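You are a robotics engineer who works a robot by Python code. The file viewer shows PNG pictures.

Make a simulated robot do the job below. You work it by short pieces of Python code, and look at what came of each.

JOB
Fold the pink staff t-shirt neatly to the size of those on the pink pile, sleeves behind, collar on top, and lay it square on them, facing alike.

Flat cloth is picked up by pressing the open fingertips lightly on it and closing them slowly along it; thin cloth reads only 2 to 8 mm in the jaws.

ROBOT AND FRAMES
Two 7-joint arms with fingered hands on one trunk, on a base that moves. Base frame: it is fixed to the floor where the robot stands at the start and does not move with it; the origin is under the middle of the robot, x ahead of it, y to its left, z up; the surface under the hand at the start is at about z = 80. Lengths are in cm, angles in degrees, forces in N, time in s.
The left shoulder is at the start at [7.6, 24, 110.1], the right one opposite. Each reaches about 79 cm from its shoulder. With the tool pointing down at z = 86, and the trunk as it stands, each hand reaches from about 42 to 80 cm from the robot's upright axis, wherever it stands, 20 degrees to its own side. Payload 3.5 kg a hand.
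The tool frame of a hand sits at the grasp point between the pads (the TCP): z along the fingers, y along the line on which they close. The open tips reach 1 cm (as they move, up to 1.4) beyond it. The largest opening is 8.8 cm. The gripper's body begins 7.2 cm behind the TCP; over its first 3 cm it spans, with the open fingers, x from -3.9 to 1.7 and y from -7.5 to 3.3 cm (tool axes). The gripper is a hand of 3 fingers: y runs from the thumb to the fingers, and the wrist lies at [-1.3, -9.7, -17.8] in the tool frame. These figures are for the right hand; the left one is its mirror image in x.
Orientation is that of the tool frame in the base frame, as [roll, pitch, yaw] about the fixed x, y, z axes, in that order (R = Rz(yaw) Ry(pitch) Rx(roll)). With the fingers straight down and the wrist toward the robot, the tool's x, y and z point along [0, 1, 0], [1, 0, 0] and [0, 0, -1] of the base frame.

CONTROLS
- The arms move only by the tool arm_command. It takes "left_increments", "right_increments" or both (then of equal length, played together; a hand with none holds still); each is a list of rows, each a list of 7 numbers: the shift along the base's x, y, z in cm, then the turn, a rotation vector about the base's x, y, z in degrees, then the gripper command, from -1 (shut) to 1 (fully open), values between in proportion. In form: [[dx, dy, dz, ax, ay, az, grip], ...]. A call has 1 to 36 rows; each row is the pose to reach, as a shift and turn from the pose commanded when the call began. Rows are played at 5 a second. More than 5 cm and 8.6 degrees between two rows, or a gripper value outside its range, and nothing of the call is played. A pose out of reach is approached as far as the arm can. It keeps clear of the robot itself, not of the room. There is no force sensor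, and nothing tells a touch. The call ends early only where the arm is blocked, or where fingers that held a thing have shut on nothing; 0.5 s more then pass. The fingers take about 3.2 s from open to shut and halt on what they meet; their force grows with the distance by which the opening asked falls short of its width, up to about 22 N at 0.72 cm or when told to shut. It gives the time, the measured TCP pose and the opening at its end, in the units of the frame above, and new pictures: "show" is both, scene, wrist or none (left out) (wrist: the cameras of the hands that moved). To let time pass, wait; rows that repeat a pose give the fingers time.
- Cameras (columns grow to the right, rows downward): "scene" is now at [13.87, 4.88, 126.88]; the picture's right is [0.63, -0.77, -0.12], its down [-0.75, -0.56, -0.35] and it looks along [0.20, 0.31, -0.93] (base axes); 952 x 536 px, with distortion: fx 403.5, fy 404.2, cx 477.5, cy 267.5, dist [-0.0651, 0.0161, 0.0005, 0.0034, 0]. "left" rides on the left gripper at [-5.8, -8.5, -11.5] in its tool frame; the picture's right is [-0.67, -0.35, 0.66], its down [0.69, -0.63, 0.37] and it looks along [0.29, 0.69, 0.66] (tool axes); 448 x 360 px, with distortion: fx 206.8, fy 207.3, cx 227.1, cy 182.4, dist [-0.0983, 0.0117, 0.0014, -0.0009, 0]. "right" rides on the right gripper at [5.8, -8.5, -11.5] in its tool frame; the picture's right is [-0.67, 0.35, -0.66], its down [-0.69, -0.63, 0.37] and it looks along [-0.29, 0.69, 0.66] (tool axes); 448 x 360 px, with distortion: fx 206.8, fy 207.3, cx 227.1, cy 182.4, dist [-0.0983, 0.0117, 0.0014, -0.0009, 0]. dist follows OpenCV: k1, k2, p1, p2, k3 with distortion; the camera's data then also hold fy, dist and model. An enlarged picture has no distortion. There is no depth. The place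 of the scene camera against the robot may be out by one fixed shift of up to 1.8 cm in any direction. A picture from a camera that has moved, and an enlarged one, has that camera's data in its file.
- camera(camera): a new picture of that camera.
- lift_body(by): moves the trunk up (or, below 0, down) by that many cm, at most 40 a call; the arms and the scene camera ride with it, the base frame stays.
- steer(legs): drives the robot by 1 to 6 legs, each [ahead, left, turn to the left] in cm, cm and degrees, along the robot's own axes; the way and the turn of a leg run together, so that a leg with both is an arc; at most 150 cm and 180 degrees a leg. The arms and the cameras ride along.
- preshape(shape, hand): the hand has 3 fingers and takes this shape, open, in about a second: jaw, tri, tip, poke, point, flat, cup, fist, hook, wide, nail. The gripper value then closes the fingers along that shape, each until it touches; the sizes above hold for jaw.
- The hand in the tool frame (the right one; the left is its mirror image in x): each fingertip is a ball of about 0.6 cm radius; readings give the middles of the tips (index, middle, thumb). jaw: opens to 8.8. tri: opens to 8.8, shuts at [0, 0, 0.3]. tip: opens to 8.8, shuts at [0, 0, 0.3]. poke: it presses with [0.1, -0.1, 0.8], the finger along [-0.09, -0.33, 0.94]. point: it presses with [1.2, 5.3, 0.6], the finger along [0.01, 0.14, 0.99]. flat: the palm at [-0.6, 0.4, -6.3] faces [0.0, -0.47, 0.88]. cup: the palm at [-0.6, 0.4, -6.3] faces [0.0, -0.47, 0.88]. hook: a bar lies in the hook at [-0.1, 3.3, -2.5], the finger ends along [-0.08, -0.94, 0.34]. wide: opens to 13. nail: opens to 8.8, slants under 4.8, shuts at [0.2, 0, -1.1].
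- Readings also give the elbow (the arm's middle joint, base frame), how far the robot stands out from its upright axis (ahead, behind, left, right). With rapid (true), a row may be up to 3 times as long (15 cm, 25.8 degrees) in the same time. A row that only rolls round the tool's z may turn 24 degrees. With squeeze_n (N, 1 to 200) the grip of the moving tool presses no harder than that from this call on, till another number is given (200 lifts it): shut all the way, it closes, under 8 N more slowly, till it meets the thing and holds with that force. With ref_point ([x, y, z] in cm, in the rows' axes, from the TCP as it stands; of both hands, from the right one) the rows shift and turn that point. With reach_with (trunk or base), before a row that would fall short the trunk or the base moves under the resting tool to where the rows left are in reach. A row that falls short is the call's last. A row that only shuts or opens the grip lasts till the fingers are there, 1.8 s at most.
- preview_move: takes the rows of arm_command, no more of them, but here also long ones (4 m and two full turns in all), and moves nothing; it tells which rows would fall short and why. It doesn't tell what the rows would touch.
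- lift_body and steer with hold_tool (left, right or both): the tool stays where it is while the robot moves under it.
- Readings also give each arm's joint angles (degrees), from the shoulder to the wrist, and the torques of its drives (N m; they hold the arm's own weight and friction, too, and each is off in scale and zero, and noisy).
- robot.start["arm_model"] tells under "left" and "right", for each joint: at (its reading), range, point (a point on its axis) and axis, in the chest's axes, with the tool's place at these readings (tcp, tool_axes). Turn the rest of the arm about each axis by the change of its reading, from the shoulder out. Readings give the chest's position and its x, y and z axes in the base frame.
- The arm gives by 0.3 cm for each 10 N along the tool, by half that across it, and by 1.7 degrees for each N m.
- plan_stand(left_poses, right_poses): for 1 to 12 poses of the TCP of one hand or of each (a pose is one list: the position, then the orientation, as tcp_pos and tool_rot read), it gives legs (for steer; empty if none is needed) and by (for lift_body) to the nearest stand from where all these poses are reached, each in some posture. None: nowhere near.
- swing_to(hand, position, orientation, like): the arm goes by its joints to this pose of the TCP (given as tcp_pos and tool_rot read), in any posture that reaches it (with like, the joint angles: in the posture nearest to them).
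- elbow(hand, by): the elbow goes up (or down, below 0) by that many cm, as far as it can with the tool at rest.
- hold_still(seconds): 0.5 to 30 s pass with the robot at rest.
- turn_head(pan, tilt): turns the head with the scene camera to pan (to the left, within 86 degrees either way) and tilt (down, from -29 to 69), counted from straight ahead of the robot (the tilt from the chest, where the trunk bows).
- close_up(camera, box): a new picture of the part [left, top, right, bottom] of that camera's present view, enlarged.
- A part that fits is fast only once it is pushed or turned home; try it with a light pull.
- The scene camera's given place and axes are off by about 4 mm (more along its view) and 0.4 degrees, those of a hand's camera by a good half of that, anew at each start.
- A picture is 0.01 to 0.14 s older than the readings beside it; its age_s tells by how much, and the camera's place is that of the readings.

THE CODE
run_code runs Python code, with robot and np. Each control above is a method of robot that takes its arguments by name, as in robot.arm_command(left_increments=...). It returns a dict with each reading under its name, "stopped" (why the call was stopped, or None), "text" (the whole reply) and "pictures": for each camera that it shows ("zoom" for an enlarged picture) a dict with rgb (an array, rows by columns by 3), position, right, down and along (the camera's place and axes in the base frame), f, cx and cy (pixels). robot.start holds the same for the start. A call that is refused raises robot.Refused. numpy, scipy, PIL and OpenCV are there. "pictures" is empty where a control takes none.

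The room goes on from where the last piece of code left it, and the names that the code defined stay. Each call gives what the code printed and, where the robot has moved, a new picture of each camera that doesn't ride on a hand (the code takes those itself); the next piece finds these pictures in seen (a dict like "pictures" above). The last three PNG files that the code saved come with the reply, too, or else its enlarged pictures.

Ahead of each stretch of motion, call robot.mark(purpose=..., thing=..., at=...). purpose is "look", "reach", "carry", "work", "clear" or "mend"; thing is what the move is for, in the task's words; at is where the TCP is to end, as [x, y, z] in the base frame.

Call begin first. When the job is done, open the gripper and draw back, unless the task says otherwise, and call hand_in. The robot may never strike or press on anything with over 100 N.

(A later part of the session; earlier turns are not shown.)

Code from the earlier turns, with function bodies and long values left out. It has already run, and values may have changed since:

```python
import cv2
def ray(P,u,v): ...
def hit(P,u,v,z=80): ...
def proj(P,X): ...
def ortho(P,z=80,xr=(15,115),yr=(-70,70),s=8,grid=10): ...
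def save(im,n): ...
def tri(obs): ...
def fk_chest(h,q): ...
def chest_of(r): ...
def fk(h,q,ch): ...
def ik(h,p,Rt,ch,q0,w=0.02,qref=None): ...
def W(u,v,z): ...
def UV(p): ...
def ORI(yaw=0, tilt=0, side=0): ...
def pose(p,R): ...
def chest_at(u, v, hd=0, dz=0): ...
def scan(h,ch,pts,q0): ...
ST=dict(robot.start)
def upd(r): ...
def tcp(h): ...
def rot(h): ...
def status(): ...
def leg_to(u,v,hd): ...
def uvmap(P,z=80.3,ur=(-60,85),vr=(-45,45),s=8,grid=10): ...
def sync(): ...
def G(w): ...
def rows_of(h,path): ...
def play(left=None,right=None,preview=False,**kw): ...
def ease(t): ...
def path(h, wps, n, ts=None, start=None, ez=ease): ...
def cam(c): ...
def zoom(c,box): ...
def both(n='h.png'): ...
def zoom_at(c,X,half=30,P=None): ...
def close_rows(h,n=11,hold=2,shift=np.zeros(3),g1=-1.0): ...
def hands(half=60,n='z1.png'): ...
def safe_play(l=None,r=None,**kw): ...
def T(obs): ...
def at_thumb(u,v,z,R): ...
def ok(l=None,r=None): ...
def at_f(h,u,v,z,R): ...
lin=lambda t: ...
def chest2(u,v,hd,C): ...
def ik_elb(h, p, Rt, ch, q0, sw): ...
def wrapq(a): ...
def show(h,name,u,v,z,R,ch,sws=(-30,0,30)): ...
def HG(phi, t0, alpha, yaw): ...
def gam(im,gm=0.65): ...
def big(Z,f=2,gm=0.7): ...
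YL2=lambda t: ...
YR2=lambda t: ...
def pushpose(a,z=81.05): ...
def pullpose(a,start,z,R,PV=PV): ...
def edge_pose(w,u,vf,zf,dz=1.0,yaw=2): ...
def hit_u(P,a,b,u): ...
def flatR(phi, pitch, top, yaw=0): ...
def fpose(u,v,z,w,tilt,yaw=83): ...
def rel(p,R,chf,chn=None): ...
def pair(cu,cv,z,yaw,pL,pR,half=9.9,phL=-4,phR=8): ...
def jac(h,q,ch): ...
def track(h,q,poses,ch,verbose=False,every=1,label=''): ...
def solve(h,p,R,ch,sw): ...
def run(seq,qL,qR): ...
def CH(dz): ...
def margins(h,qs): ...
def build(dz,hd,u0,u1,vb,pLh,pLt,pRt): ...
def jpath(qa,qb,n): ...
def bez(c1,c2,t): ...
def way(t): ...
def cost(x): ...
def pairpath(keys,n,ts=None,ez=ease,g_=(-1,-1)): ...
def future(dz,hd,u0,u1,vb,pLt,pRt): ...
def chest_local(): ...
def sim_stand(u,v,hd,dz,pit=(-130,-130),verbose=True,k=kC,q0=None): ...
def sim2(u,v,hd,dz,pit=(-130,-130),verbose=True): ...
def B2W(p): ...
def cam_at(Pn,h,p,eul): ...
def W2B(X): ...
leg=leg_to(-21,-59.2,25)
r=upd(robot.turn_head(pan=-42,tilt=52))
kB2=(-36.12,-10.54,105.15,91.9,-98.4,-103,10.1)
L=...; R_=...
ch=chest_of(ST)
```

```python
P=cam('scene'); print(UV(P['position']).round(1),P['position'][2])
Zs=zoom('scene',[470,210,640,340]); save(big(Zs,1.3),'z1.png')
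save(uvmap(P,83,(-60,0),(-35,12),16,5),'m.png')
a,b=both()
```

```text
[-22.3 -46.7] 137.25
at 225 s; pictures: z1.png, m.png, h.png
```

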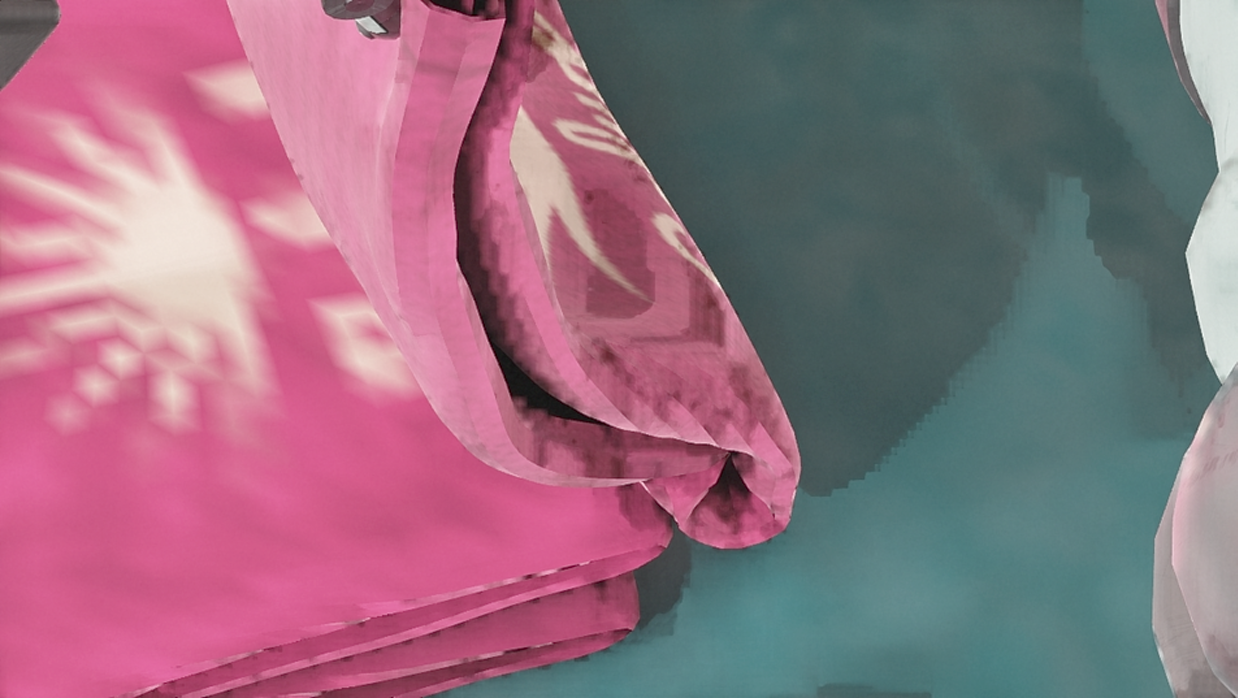

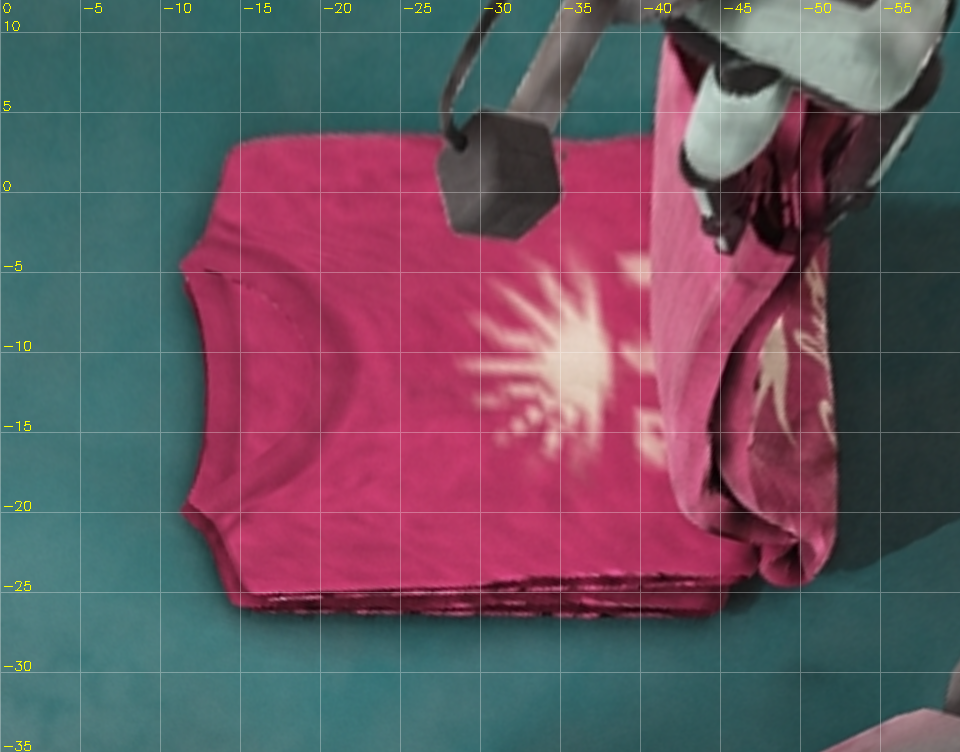

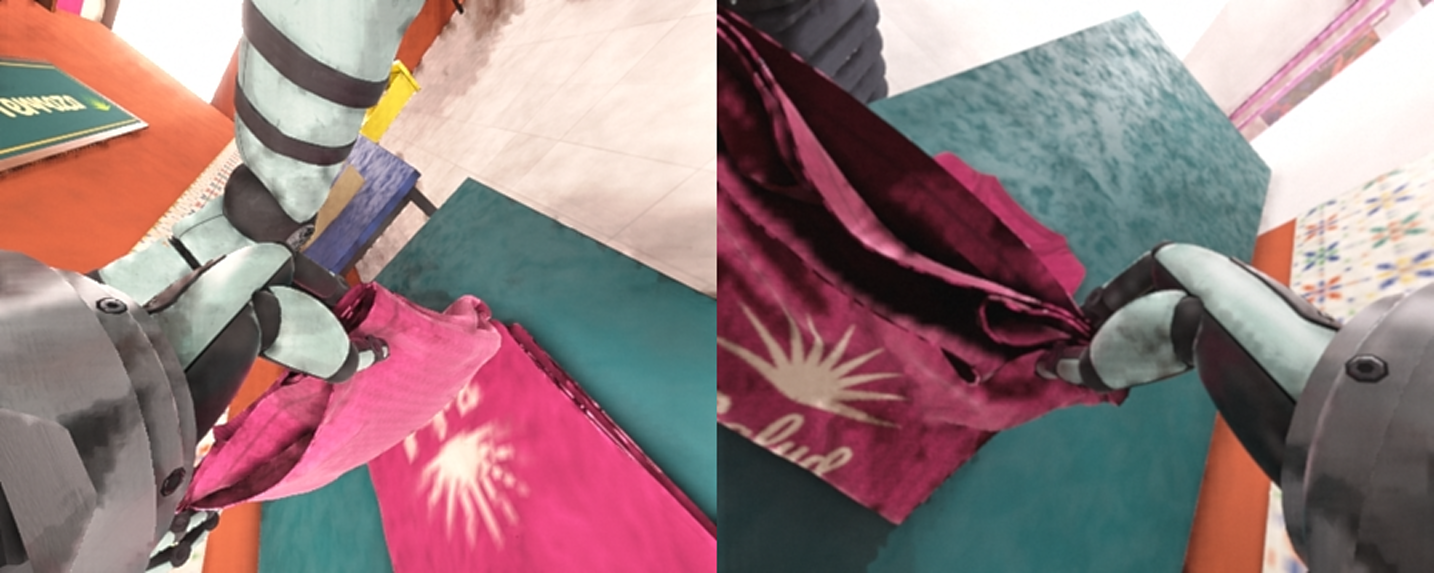

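```python
r=upd(robot.lift_body(by=-7,hold_tool='both')); sync(); status()
def cur_key(pL,pR):
    l=UV(tcp('left')); r_=UV(tcp('right')); c=(l+r_)/2; d=l-r_
    return (c[0],c[1],(tcp('left')[2]+tcp('right')[2])/2,np.degrees(np.arctan2(-d[1],d[0])),pL,pR,np.linalg.norm(d)/2)
k=cur_key(-98.4,-103); print(np.round(k,2))
kD=(-24.8,-10.9,99.0,90.3,-114,-117,10.1)
keys=[k,(-30.5,-10.7,103.6,91,-105,-109,10.1),kD]
L,R_=pairpath(keys,11); 
keys2=[kD,(-20.3,-11.1,93,90,-124,-126,10.1),(-16.5,-11.2,85.3,90,-135,-135,10.1),(-9,-11.2,86.3,90,-133,-130,10.1)]
L2,R2=pairpath(keys2,9,ez=lambda t:t); print(ok(L+L2,R_+R2))
r=safe_play(L,R_); status()
Zs=zoom('scene',[300,150,640,390]); save(big(Zs,1.3),'z1.png'); a,b=both()
```

```text
t 226.8 base uv [-21.2 -58.4] hd 24.9 chest [-3.97, -26.99, 112.02] [0.951, 0.2529, -0.1777] [-19.5, 25.9]
left uv [-36.5  -20.69] z 105.26 [171.8, -3.7, -7.4] w 0.49 q [116.5, 3.9, -68.2, 79.5, 122.9, -56.6, -0.7] elb [  3. -31.] 119.3
   tips [[-0.44, 1.02, 0.37], [0.96, 0.99, 0.24], [0.12, -0.45, 0.16]] tq [12.75, 6.31, 5.96, -0.55, 0.22, 0.45, -0.05]
right uv [-35.85  -0.52] z 105.2 [-167.3, -7.8, 170.2] w 0.0 q [56.0, 72.5, -9.3, 87.8, 157.5, -141.3, 21.2] elb [-56. -16.] 109.0
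   tips [[0.56, 0.09, 0.25], [-1.06, -0.03, 0.28], [0.19, -1.29, 0.44]] tq [9.82, 8.31, 6.17, -0.26, 0.0, 0.33, -0.06]
[ -36.18  -10.61  105.23   91.84  -98.4  -103.     10.09]
(True, 'every row is in reach')
t 229.4 base uv [-21.2 -58.4] hd 24.9 chest [-3.94, -26.91, 112.02] [0.951, 0.2527, -0.1781] [-19.5, 25.9]
left uv [-24.76 -21.04] z 98.9 [156.1, -3.7, -7.9] w 0.49 q [87.7, 23.6, -65.1, 102.4, 115.7, -47.2, -17.3] elb [ 17. -34.] 107.5
   tips [[-0.44, 1.02, 0.37], [0.96, 0.99, 0.24], [0.12, -0.45, 0.16]] tq [15.32, 2.79, 6.23, 1.59, 0.37, 0.41, 0.04]
right uv [-24.66  -0.77] z 98.93 [-152.6, -7.1, 166.5] w 0.0 q [69.7, 57.6, -31.4, 87.1, 140.5, -138.3, 32.3] elb [-47. -12.] 107.7
   tips [[0.56, 0.09, 0.25], [-1.06, -0.03, 0.28], [0.19, -1.29, 0.44]] tq [12.73, 6.18, 6.86, 0.39, -0.03, 0.31, -0.02]
at 230 s; pictures: scene, z1.png, h.png
```

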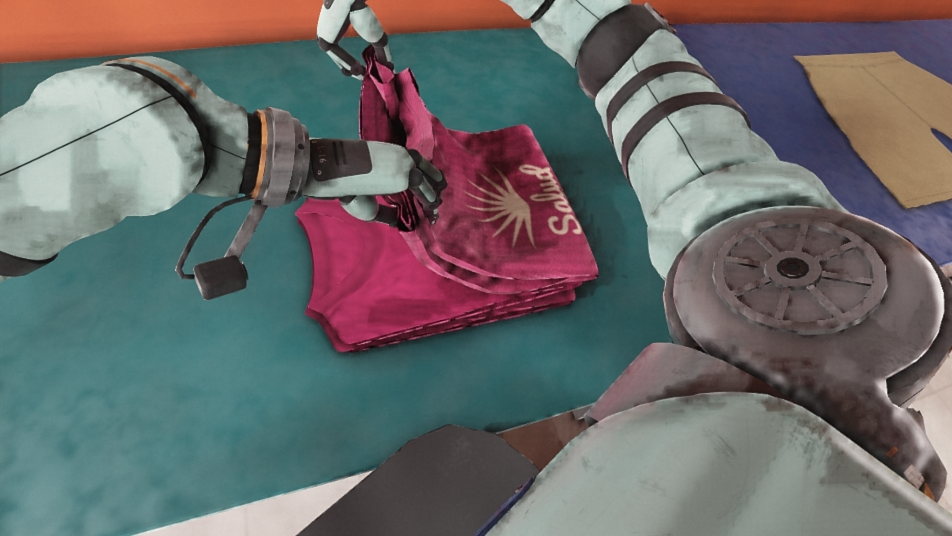

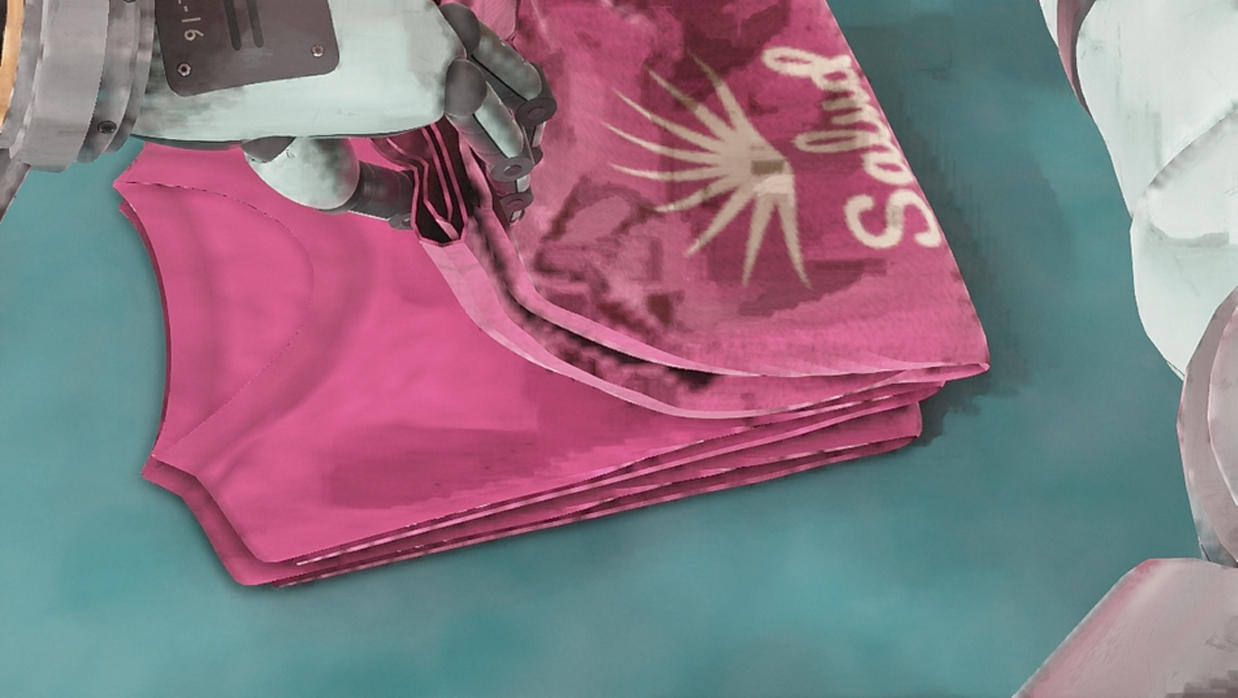

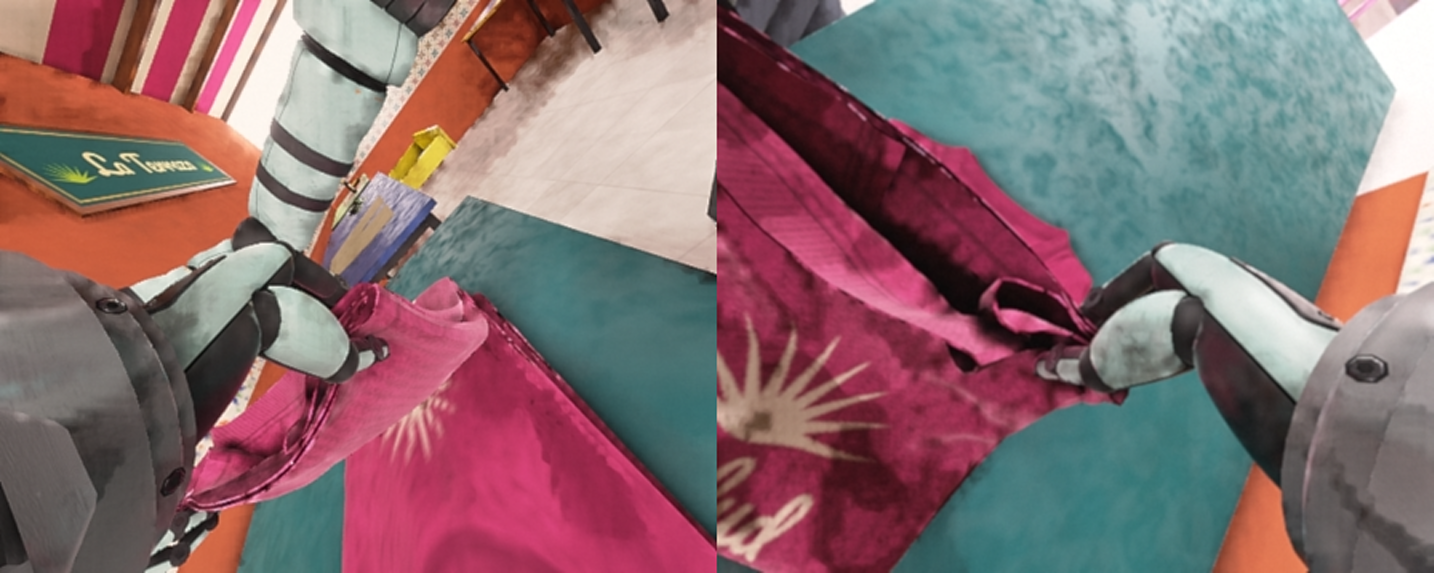

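```python
P=cam('scene'); print(UV(P['position']).round(1),P['position'][2])
Zf=zoom('scene',[280,90,640,380]); 
save(uvmap(Zf,83.3,(-56,-4),(-32,10),20,5),'m.png')
Zs=zoom('scene',[520,240,620,320]); save(big(Zs,1.2),'z1.png')
Zr=zoom('right',[0,200,200,360]); save(big(Zr,2),'z2.png')
```

```text
[-20.6 -43.2] 129.17
at 234 s; pictures: m.png, z1.png, z2.png
```

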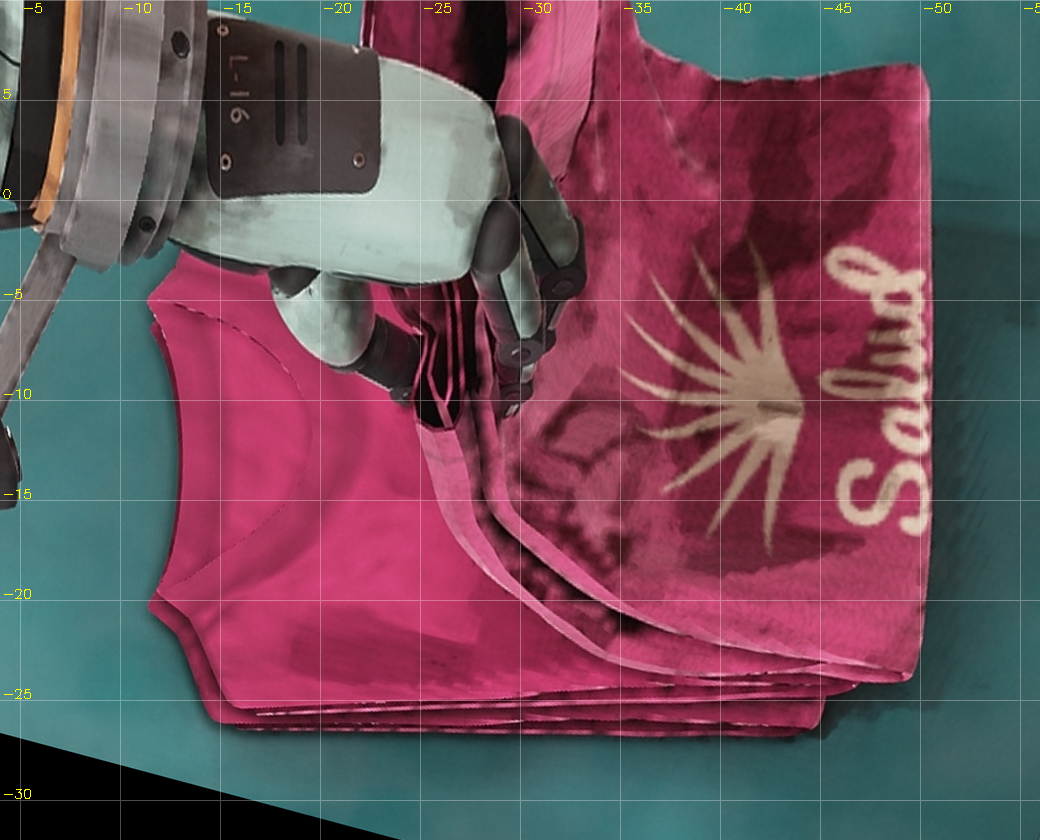

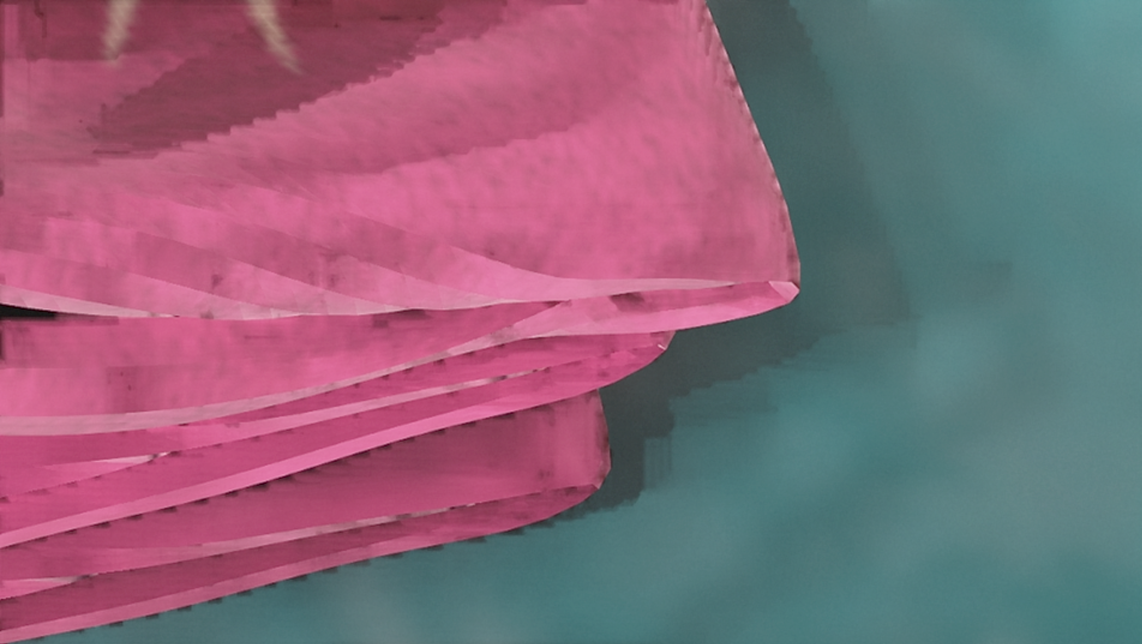

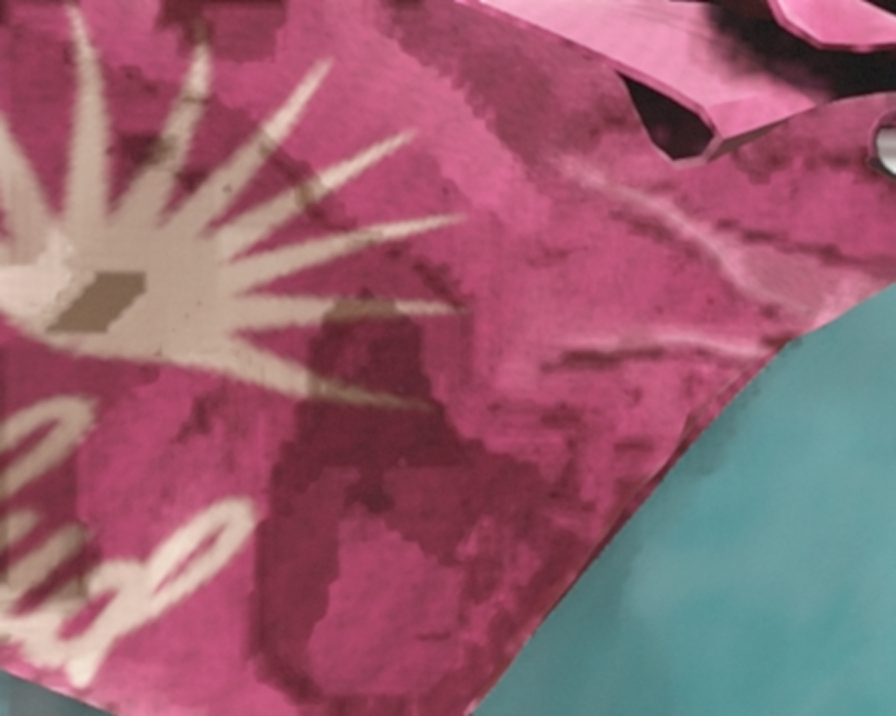

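```python
kE=(-17.3,-11.25,89.0,90,-130,-131,10.1)
keys=[kD,(-20.0,-11.1,94.4,90,-122,-124,10.1),kE]
L,R_=pairpath(keys,10)
r=safe_play(L,R_); status()
P=cam('scene'); Zf=zoom('scene',[240,90,640,400]); 
save(uvmap(Zf,84,(-56,-4),(-32,10),20,5),'m.png')
a,b=both()
```

```text
t 239.4 base uv [-21.2 -58.4] hd 24.9 chest [-3.91, -26.86, 111.92] [0.9508, 0.2527, -0.1793] [-19.5, 25.9]
left uv [-17.23 -21.42] z 88.95 [139.9, -3.1, -7.4] w 0.49 q [57.0, 27.7, -55.6, 98.8, 131.3, -53.9, -53.7] elb [ 20. -43.] 93.8
   tips [[-0.44, 1.02, 0.37], [0.96, 0.99, 0.24], [0.12, -0.45, 0.16]] tq [13.35, 2.61, 4.66, 3.71, 0.46, 0.23, -0.02]
right uv [-17.2   -1.19] z 88.92 [-138.5, -6.2, 164.8] w 0.0 q [72.5, 38.1, -42.6, 72.2, 123.5, -139.4, 34.1] elb [-37. -12.] 103.4
   tips [[0.56, 0.09, 0.25], [-1.0, -0.1, 0.27], [0.19, -1.29, 0.44]] tq [14.1, 4.26, 6.42, 1.19, -0.09, 0.19, -0.06]
at 240 s; pictures: scene, m.png, h.png
```

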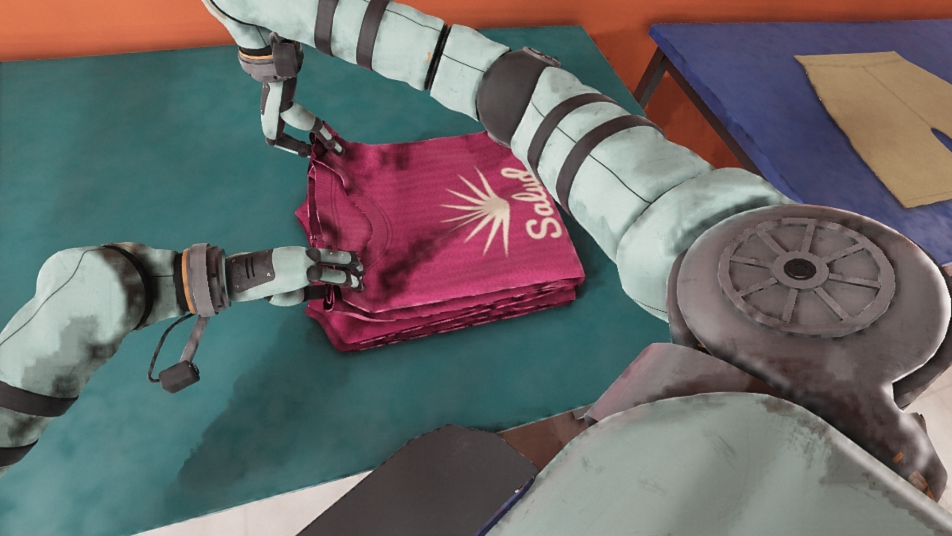

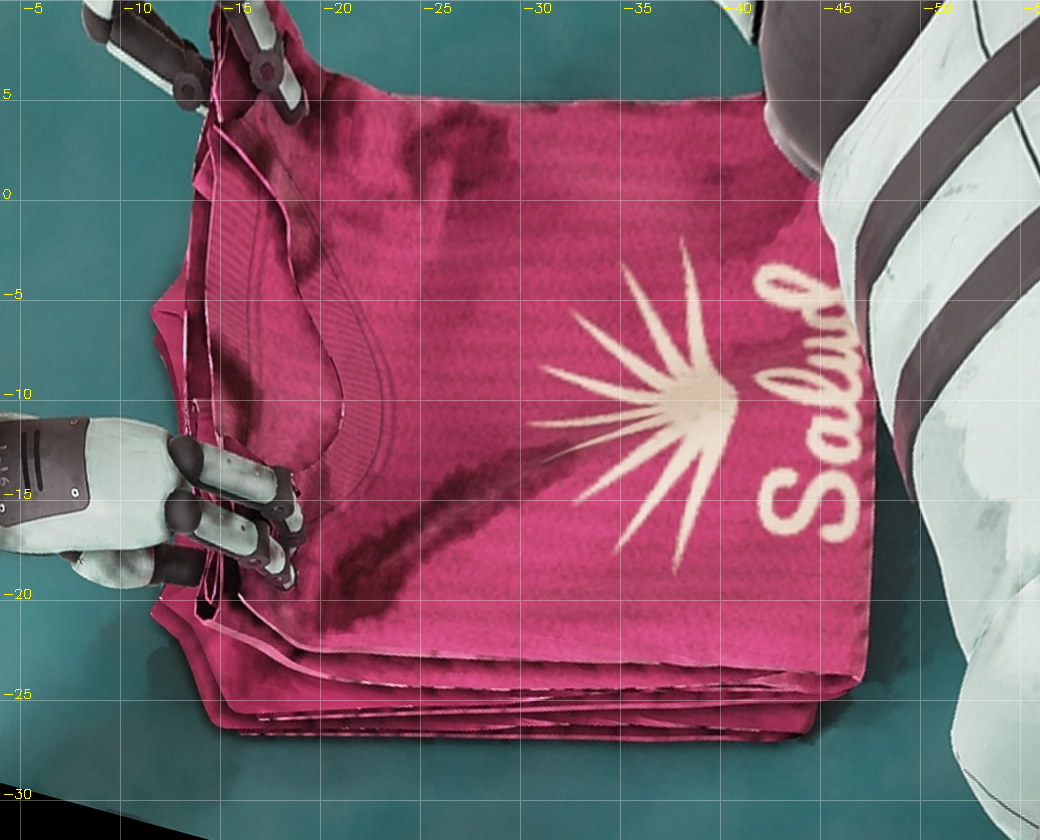

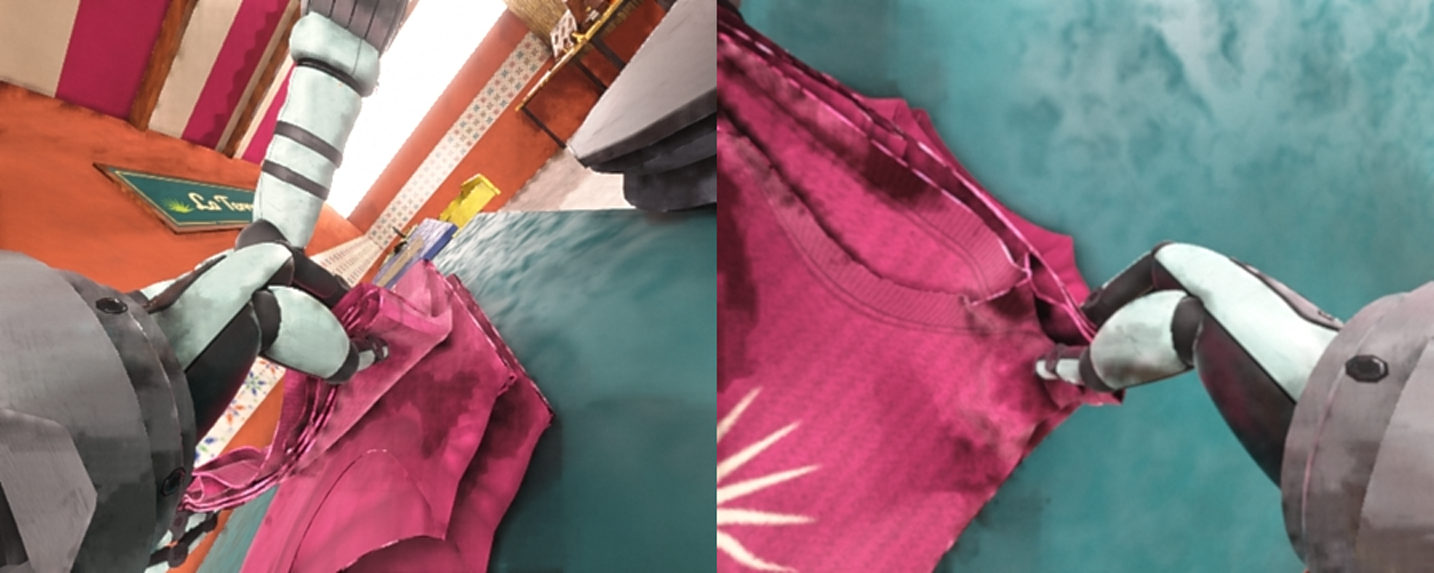

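```python
kF=(-16.4,-11.55,85.1,90,-135,-135,10.15)
L,R_=pairpath([kE,(-16.75,-11.4,87.1,90,-133,-133,10.12),kF],6)
r=safe_play(L,R_); status()
P=cam('scene'); Zf=zoom('scene',[240,90,640,400]); 
save(uvmap(Zf,84,(-56,-4),(-32,10),20,5),'m.png')
a,b=both()
Zs=zoom('scene',[260,120,420,370]); save(cv2.resize(gam(Zs['rgb'],0.7),None,fx=1.6,fy=1.6,interpolation=cv2.INTER_CUBIC),'z1.png')
```

```text
t 244.7 base uv [-21.2 -58.4] hd 24.9 chest [-4.01, -26.87, 111.94] [0.951, 0.2527, -0.1783] [-19.5, 25.9]
left uv [-16.26 -21.79] z 85.23 [134.8, -2.8, -7.1] w 0.49 q [49.1, 25.1, -52.5, 92.8, 137.1, -59.7, -63.9] elb [ 19. -46.] 90.4
   tips [[-0.37, 0.9, 0.39], [0.99, 1.06, 0.32], [-0.09, -0.59, 0.19]] tq [10.78, 2.54, 3.25, 2.9, -0.15, -0.25, -0.05]
right uv [-16.21  -1.45] z 85.17 [-134.6, -5.5, 164.5] w 0.0 q [71.4, 32.8, -44.4, 66.2, 116.1, -137.4, 31.1] elb [-35. -13.] 101.7
   tips [[0.56, 0.09, 0.25], [-1.0, -0.1, 0.27], [0.16, -1.44, 0.4]] tq [12.22, 3.64, 5.15, 0.53, -0.22, 0.2, -0.1]
at 246 s; pictures: scene, m.png, h.png, z1.png
```

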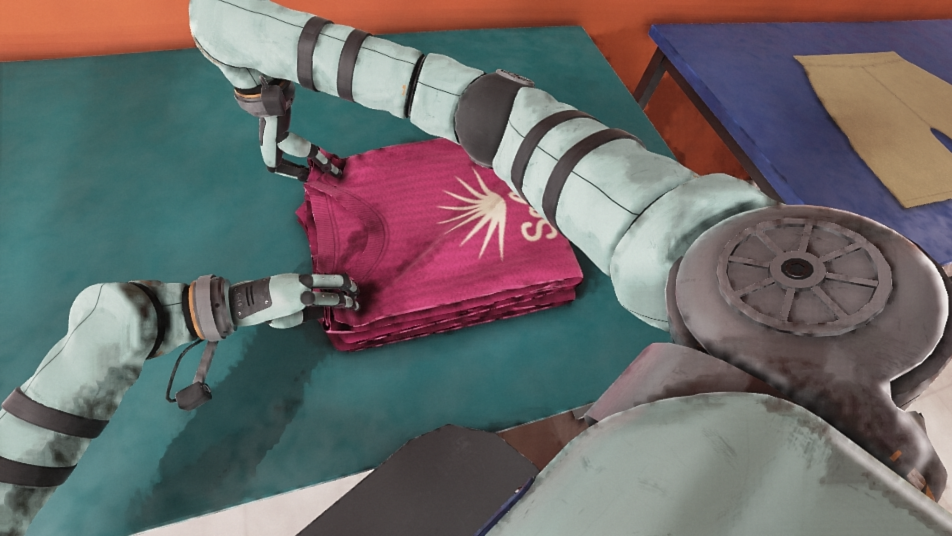

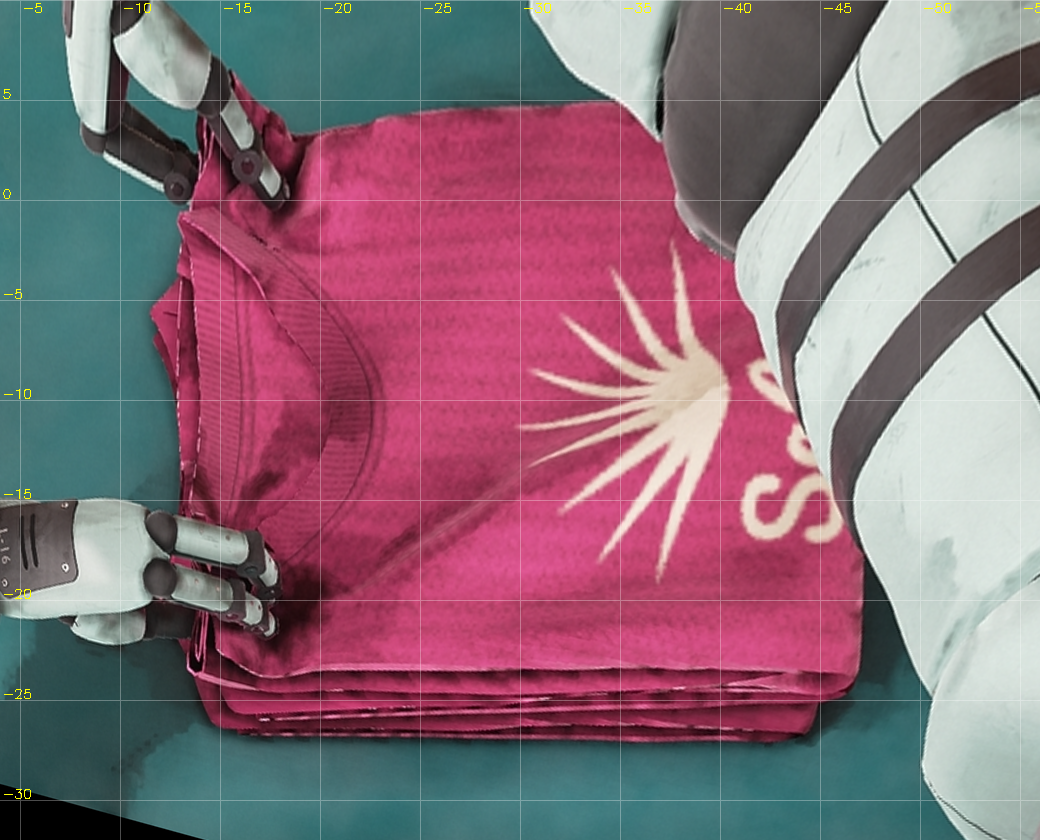

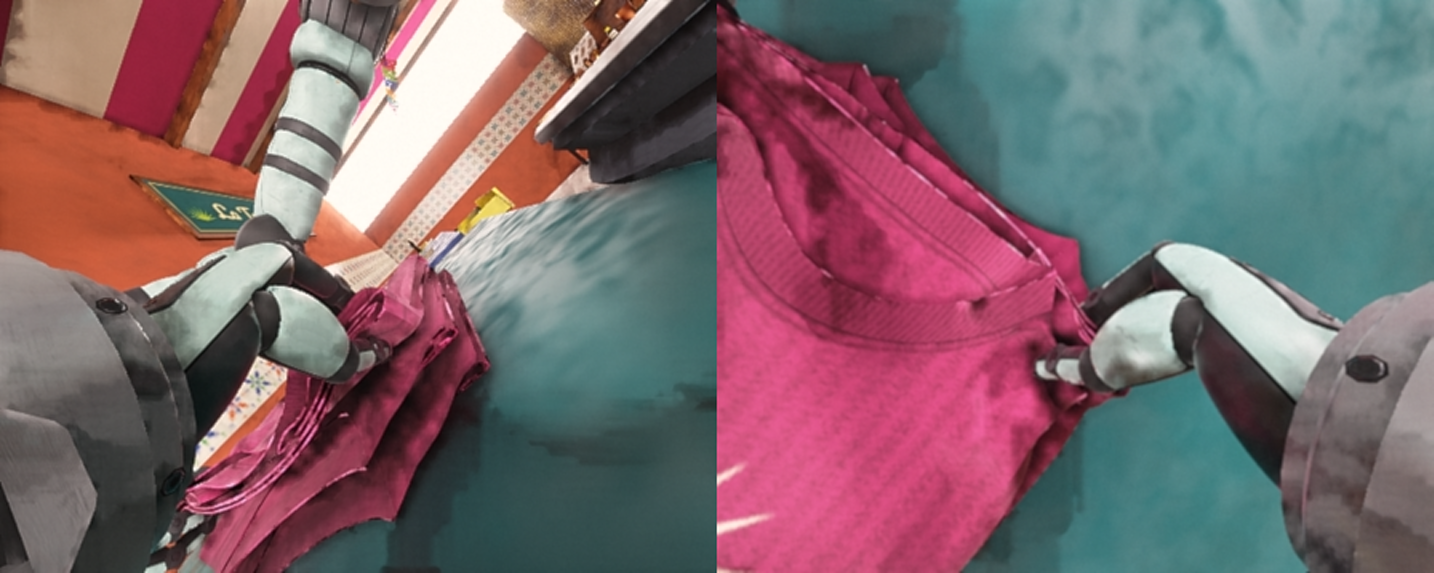

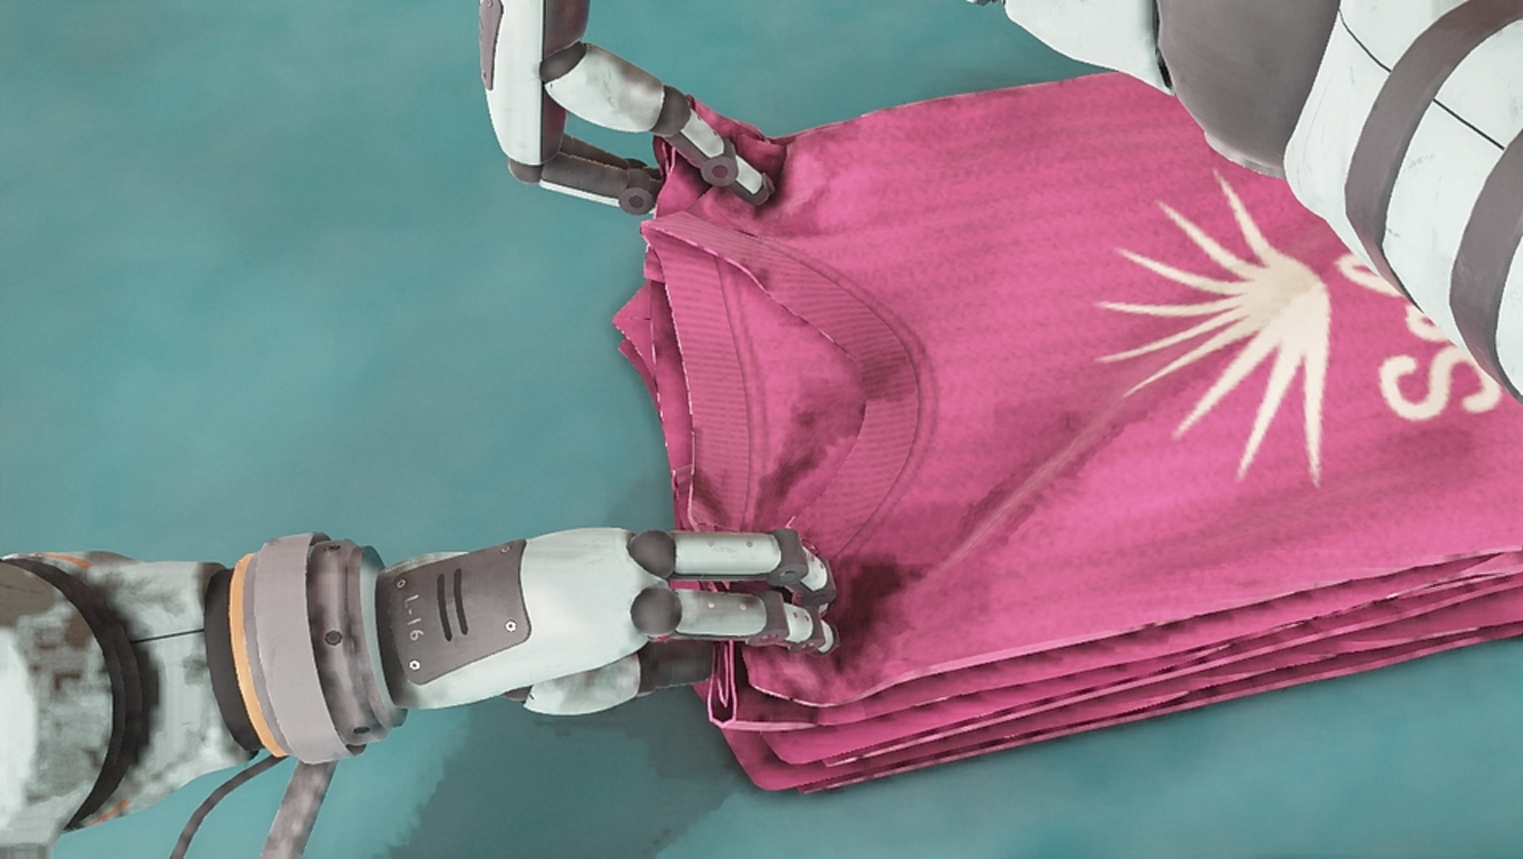

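```python
robot.mark(purpose='clear',thing='folded pink staff t-shirt',at=W(-7.5,-21.7,87).round(1).tolist())
kG=(-16.3,-11.55,85.6,90,-135,-135,10.15)
L,R_=pairpath([kF,kG],5,ez=lambda t:t)
gs=[G(w) for w in (1.3,1.8,2.3,2.7,2.8)]
L=[(p,R,g) for (p,R,_),g in zip(L,gs)]; R_=[(p,R,g) for (p,R,_),g in zip(R_,gs)]
kH=(-7.5,-11.55,86.6,90,-132,-128,10.3)
L2,R2=pairpath([kG,(-11.5,-11.55,85.6,90,-135,-134,10.2),kH],13,[0,0.55,1],g_=(G(2.8),G(2.8)))
print(ok(L+L2,R_+R2))
r=safe_play(L+L2,R_+R2); status()
P=cam('scene'); Zf=zoom('scene',[240,90,640,400]); 
save(uvmap(Zf,84,(-56,-4),(-32,10),20,5),'m.png')
a,b=both()
Zs=zoom('scene',[260,120,420,370]); save(cv2.resize(gam(Zs['rgb'],0.7),None,fx=1.6,fy=1.6,interpolation=cv2.INTER_CUBIC),'z1.png')
```

```text
(True, 'every row is in reach')
t 250.1 base uv [-21.2 -58.4] hd 24.9 chest [-3.93, -26.84, 111.96] [0.9509, 0.2526, -0.1788] [-19.5, 25.9]
left uv [ -7.37 -21.93] z 86.54 [138.0, -2.7, -7.2] w 2.7 q [49.7, 36.4, -48.3, 94.4, 146.5, -68.7, -62.9] elb [ 24. -48.] 93.3
   tips [[-0.58, 2.02, 0.37], [0.86, 2.03, 0.29], [0.04, -2.07, 0.31]] tq [13.23, 2.95, 4.82, 3.65, 0.59, 0.22, -0.01]
right uv [-7.33 -1.24] z 86.62 [-141.4, -6.3, 165.1] w 2.94 q [79.5, 19.9, -39.6, 48.2, 105.5, -128.5, 20.6] elb [-27. -15.] 103.8
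   tips [[0.56, 1.98, 0.22], [-1.01, 2.03, 0.29], [-0.03, -2.13, 0.22]] tq [15.86, 2.96, 4.55, 1.44, -0.03, 0.12, -0.08]
at 250 s; pictures: scene, m.png, h.png, z1.png
```

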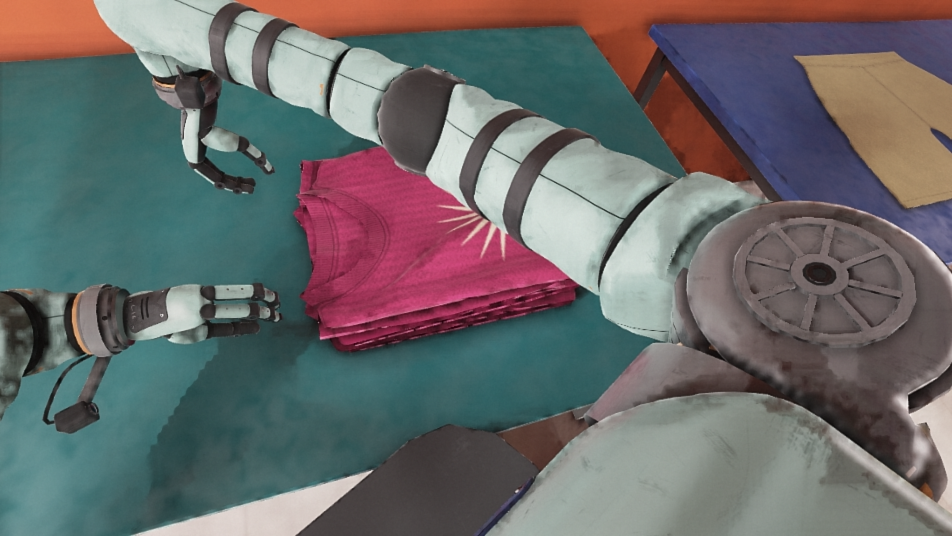

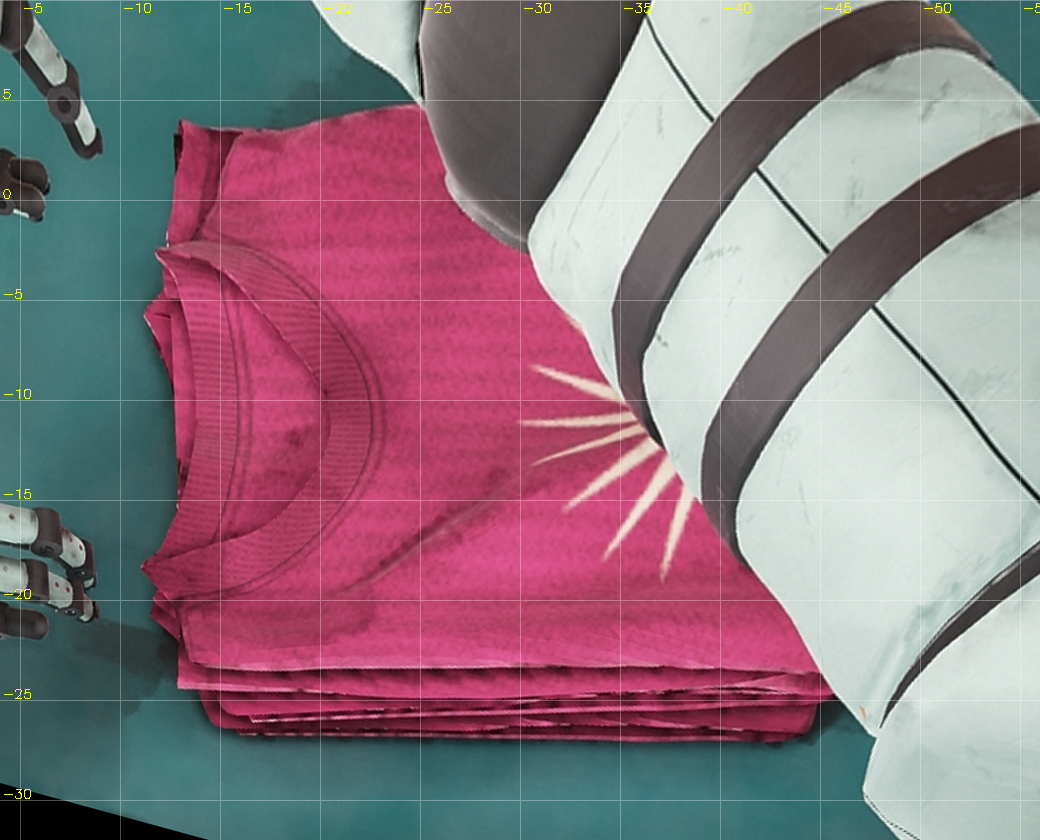

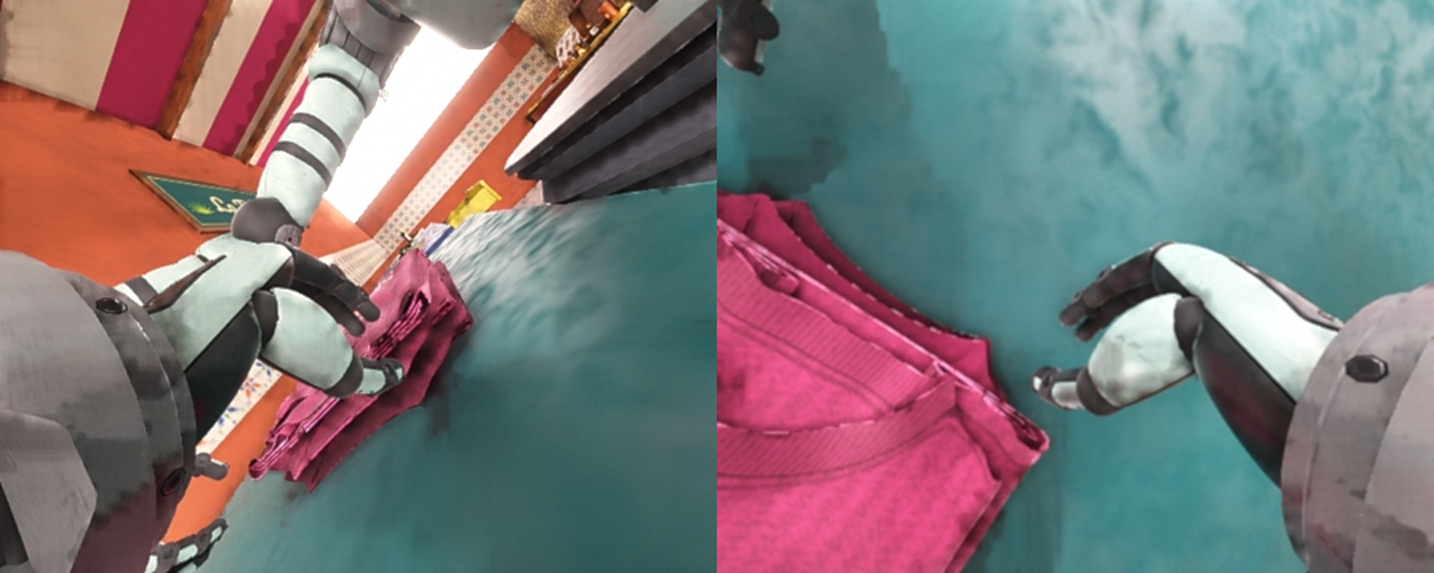

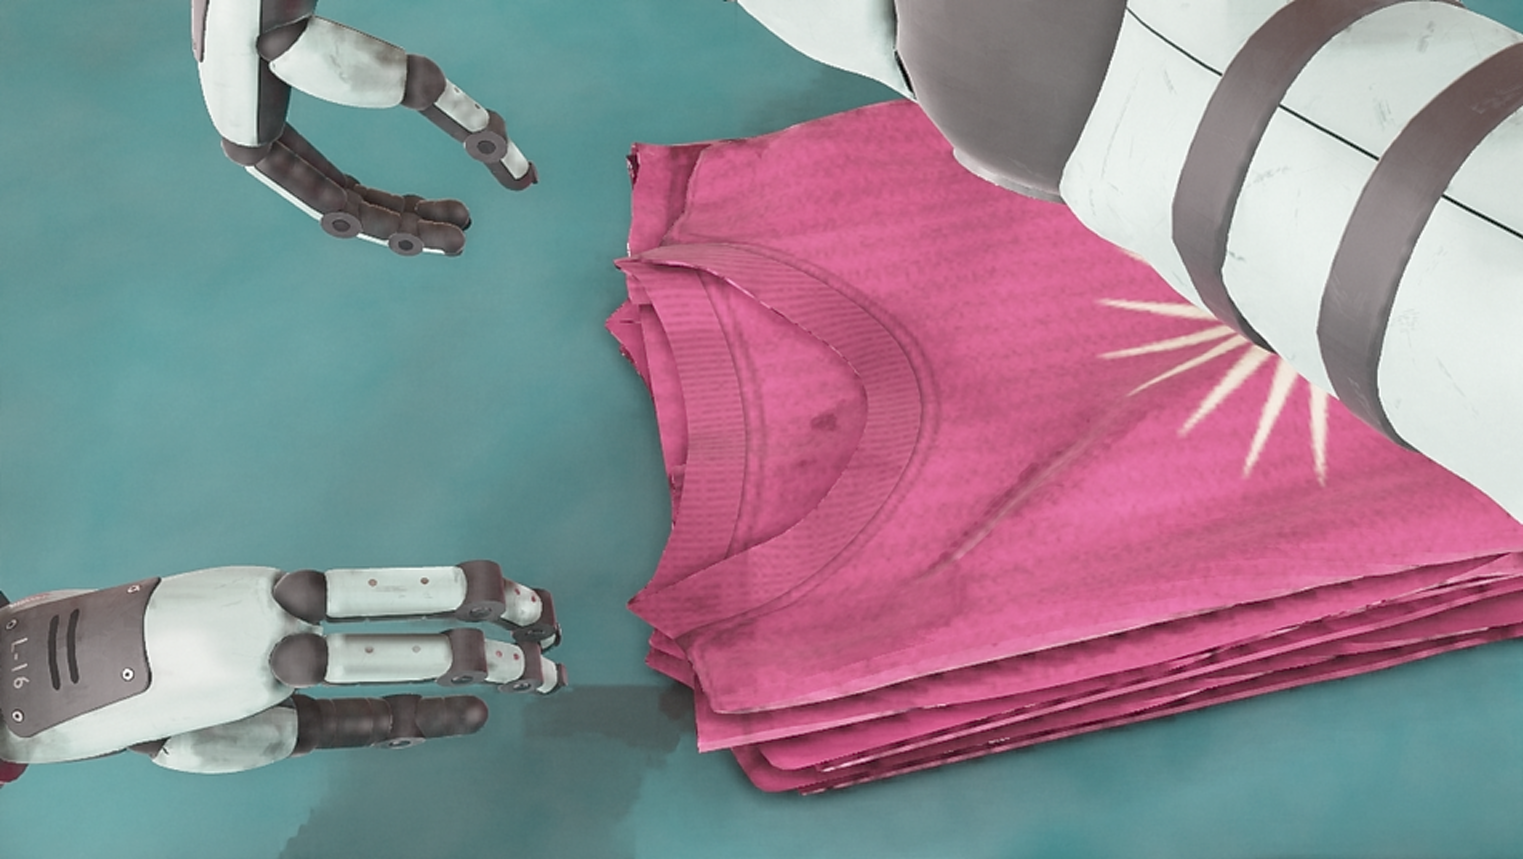

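```python
Zl=zoom('left',[140,135,320,315]); 
im=big(Zl,2.6,0.6); 
save(im,'z1.png')
Zr=zoom('right',[0,100,240,360]); save(big(Zr,2.2),'z2.png')
print(UV(Zl['position']),Zl['position'][2],UV(Zr['position']),Zr['position'][2])
```

```text
[  6.30201425 -28.56890996] 89.13 [-6.56988695 -5.42117012] 101.47
at 250 s; pictures: z1.png, z2.png
```

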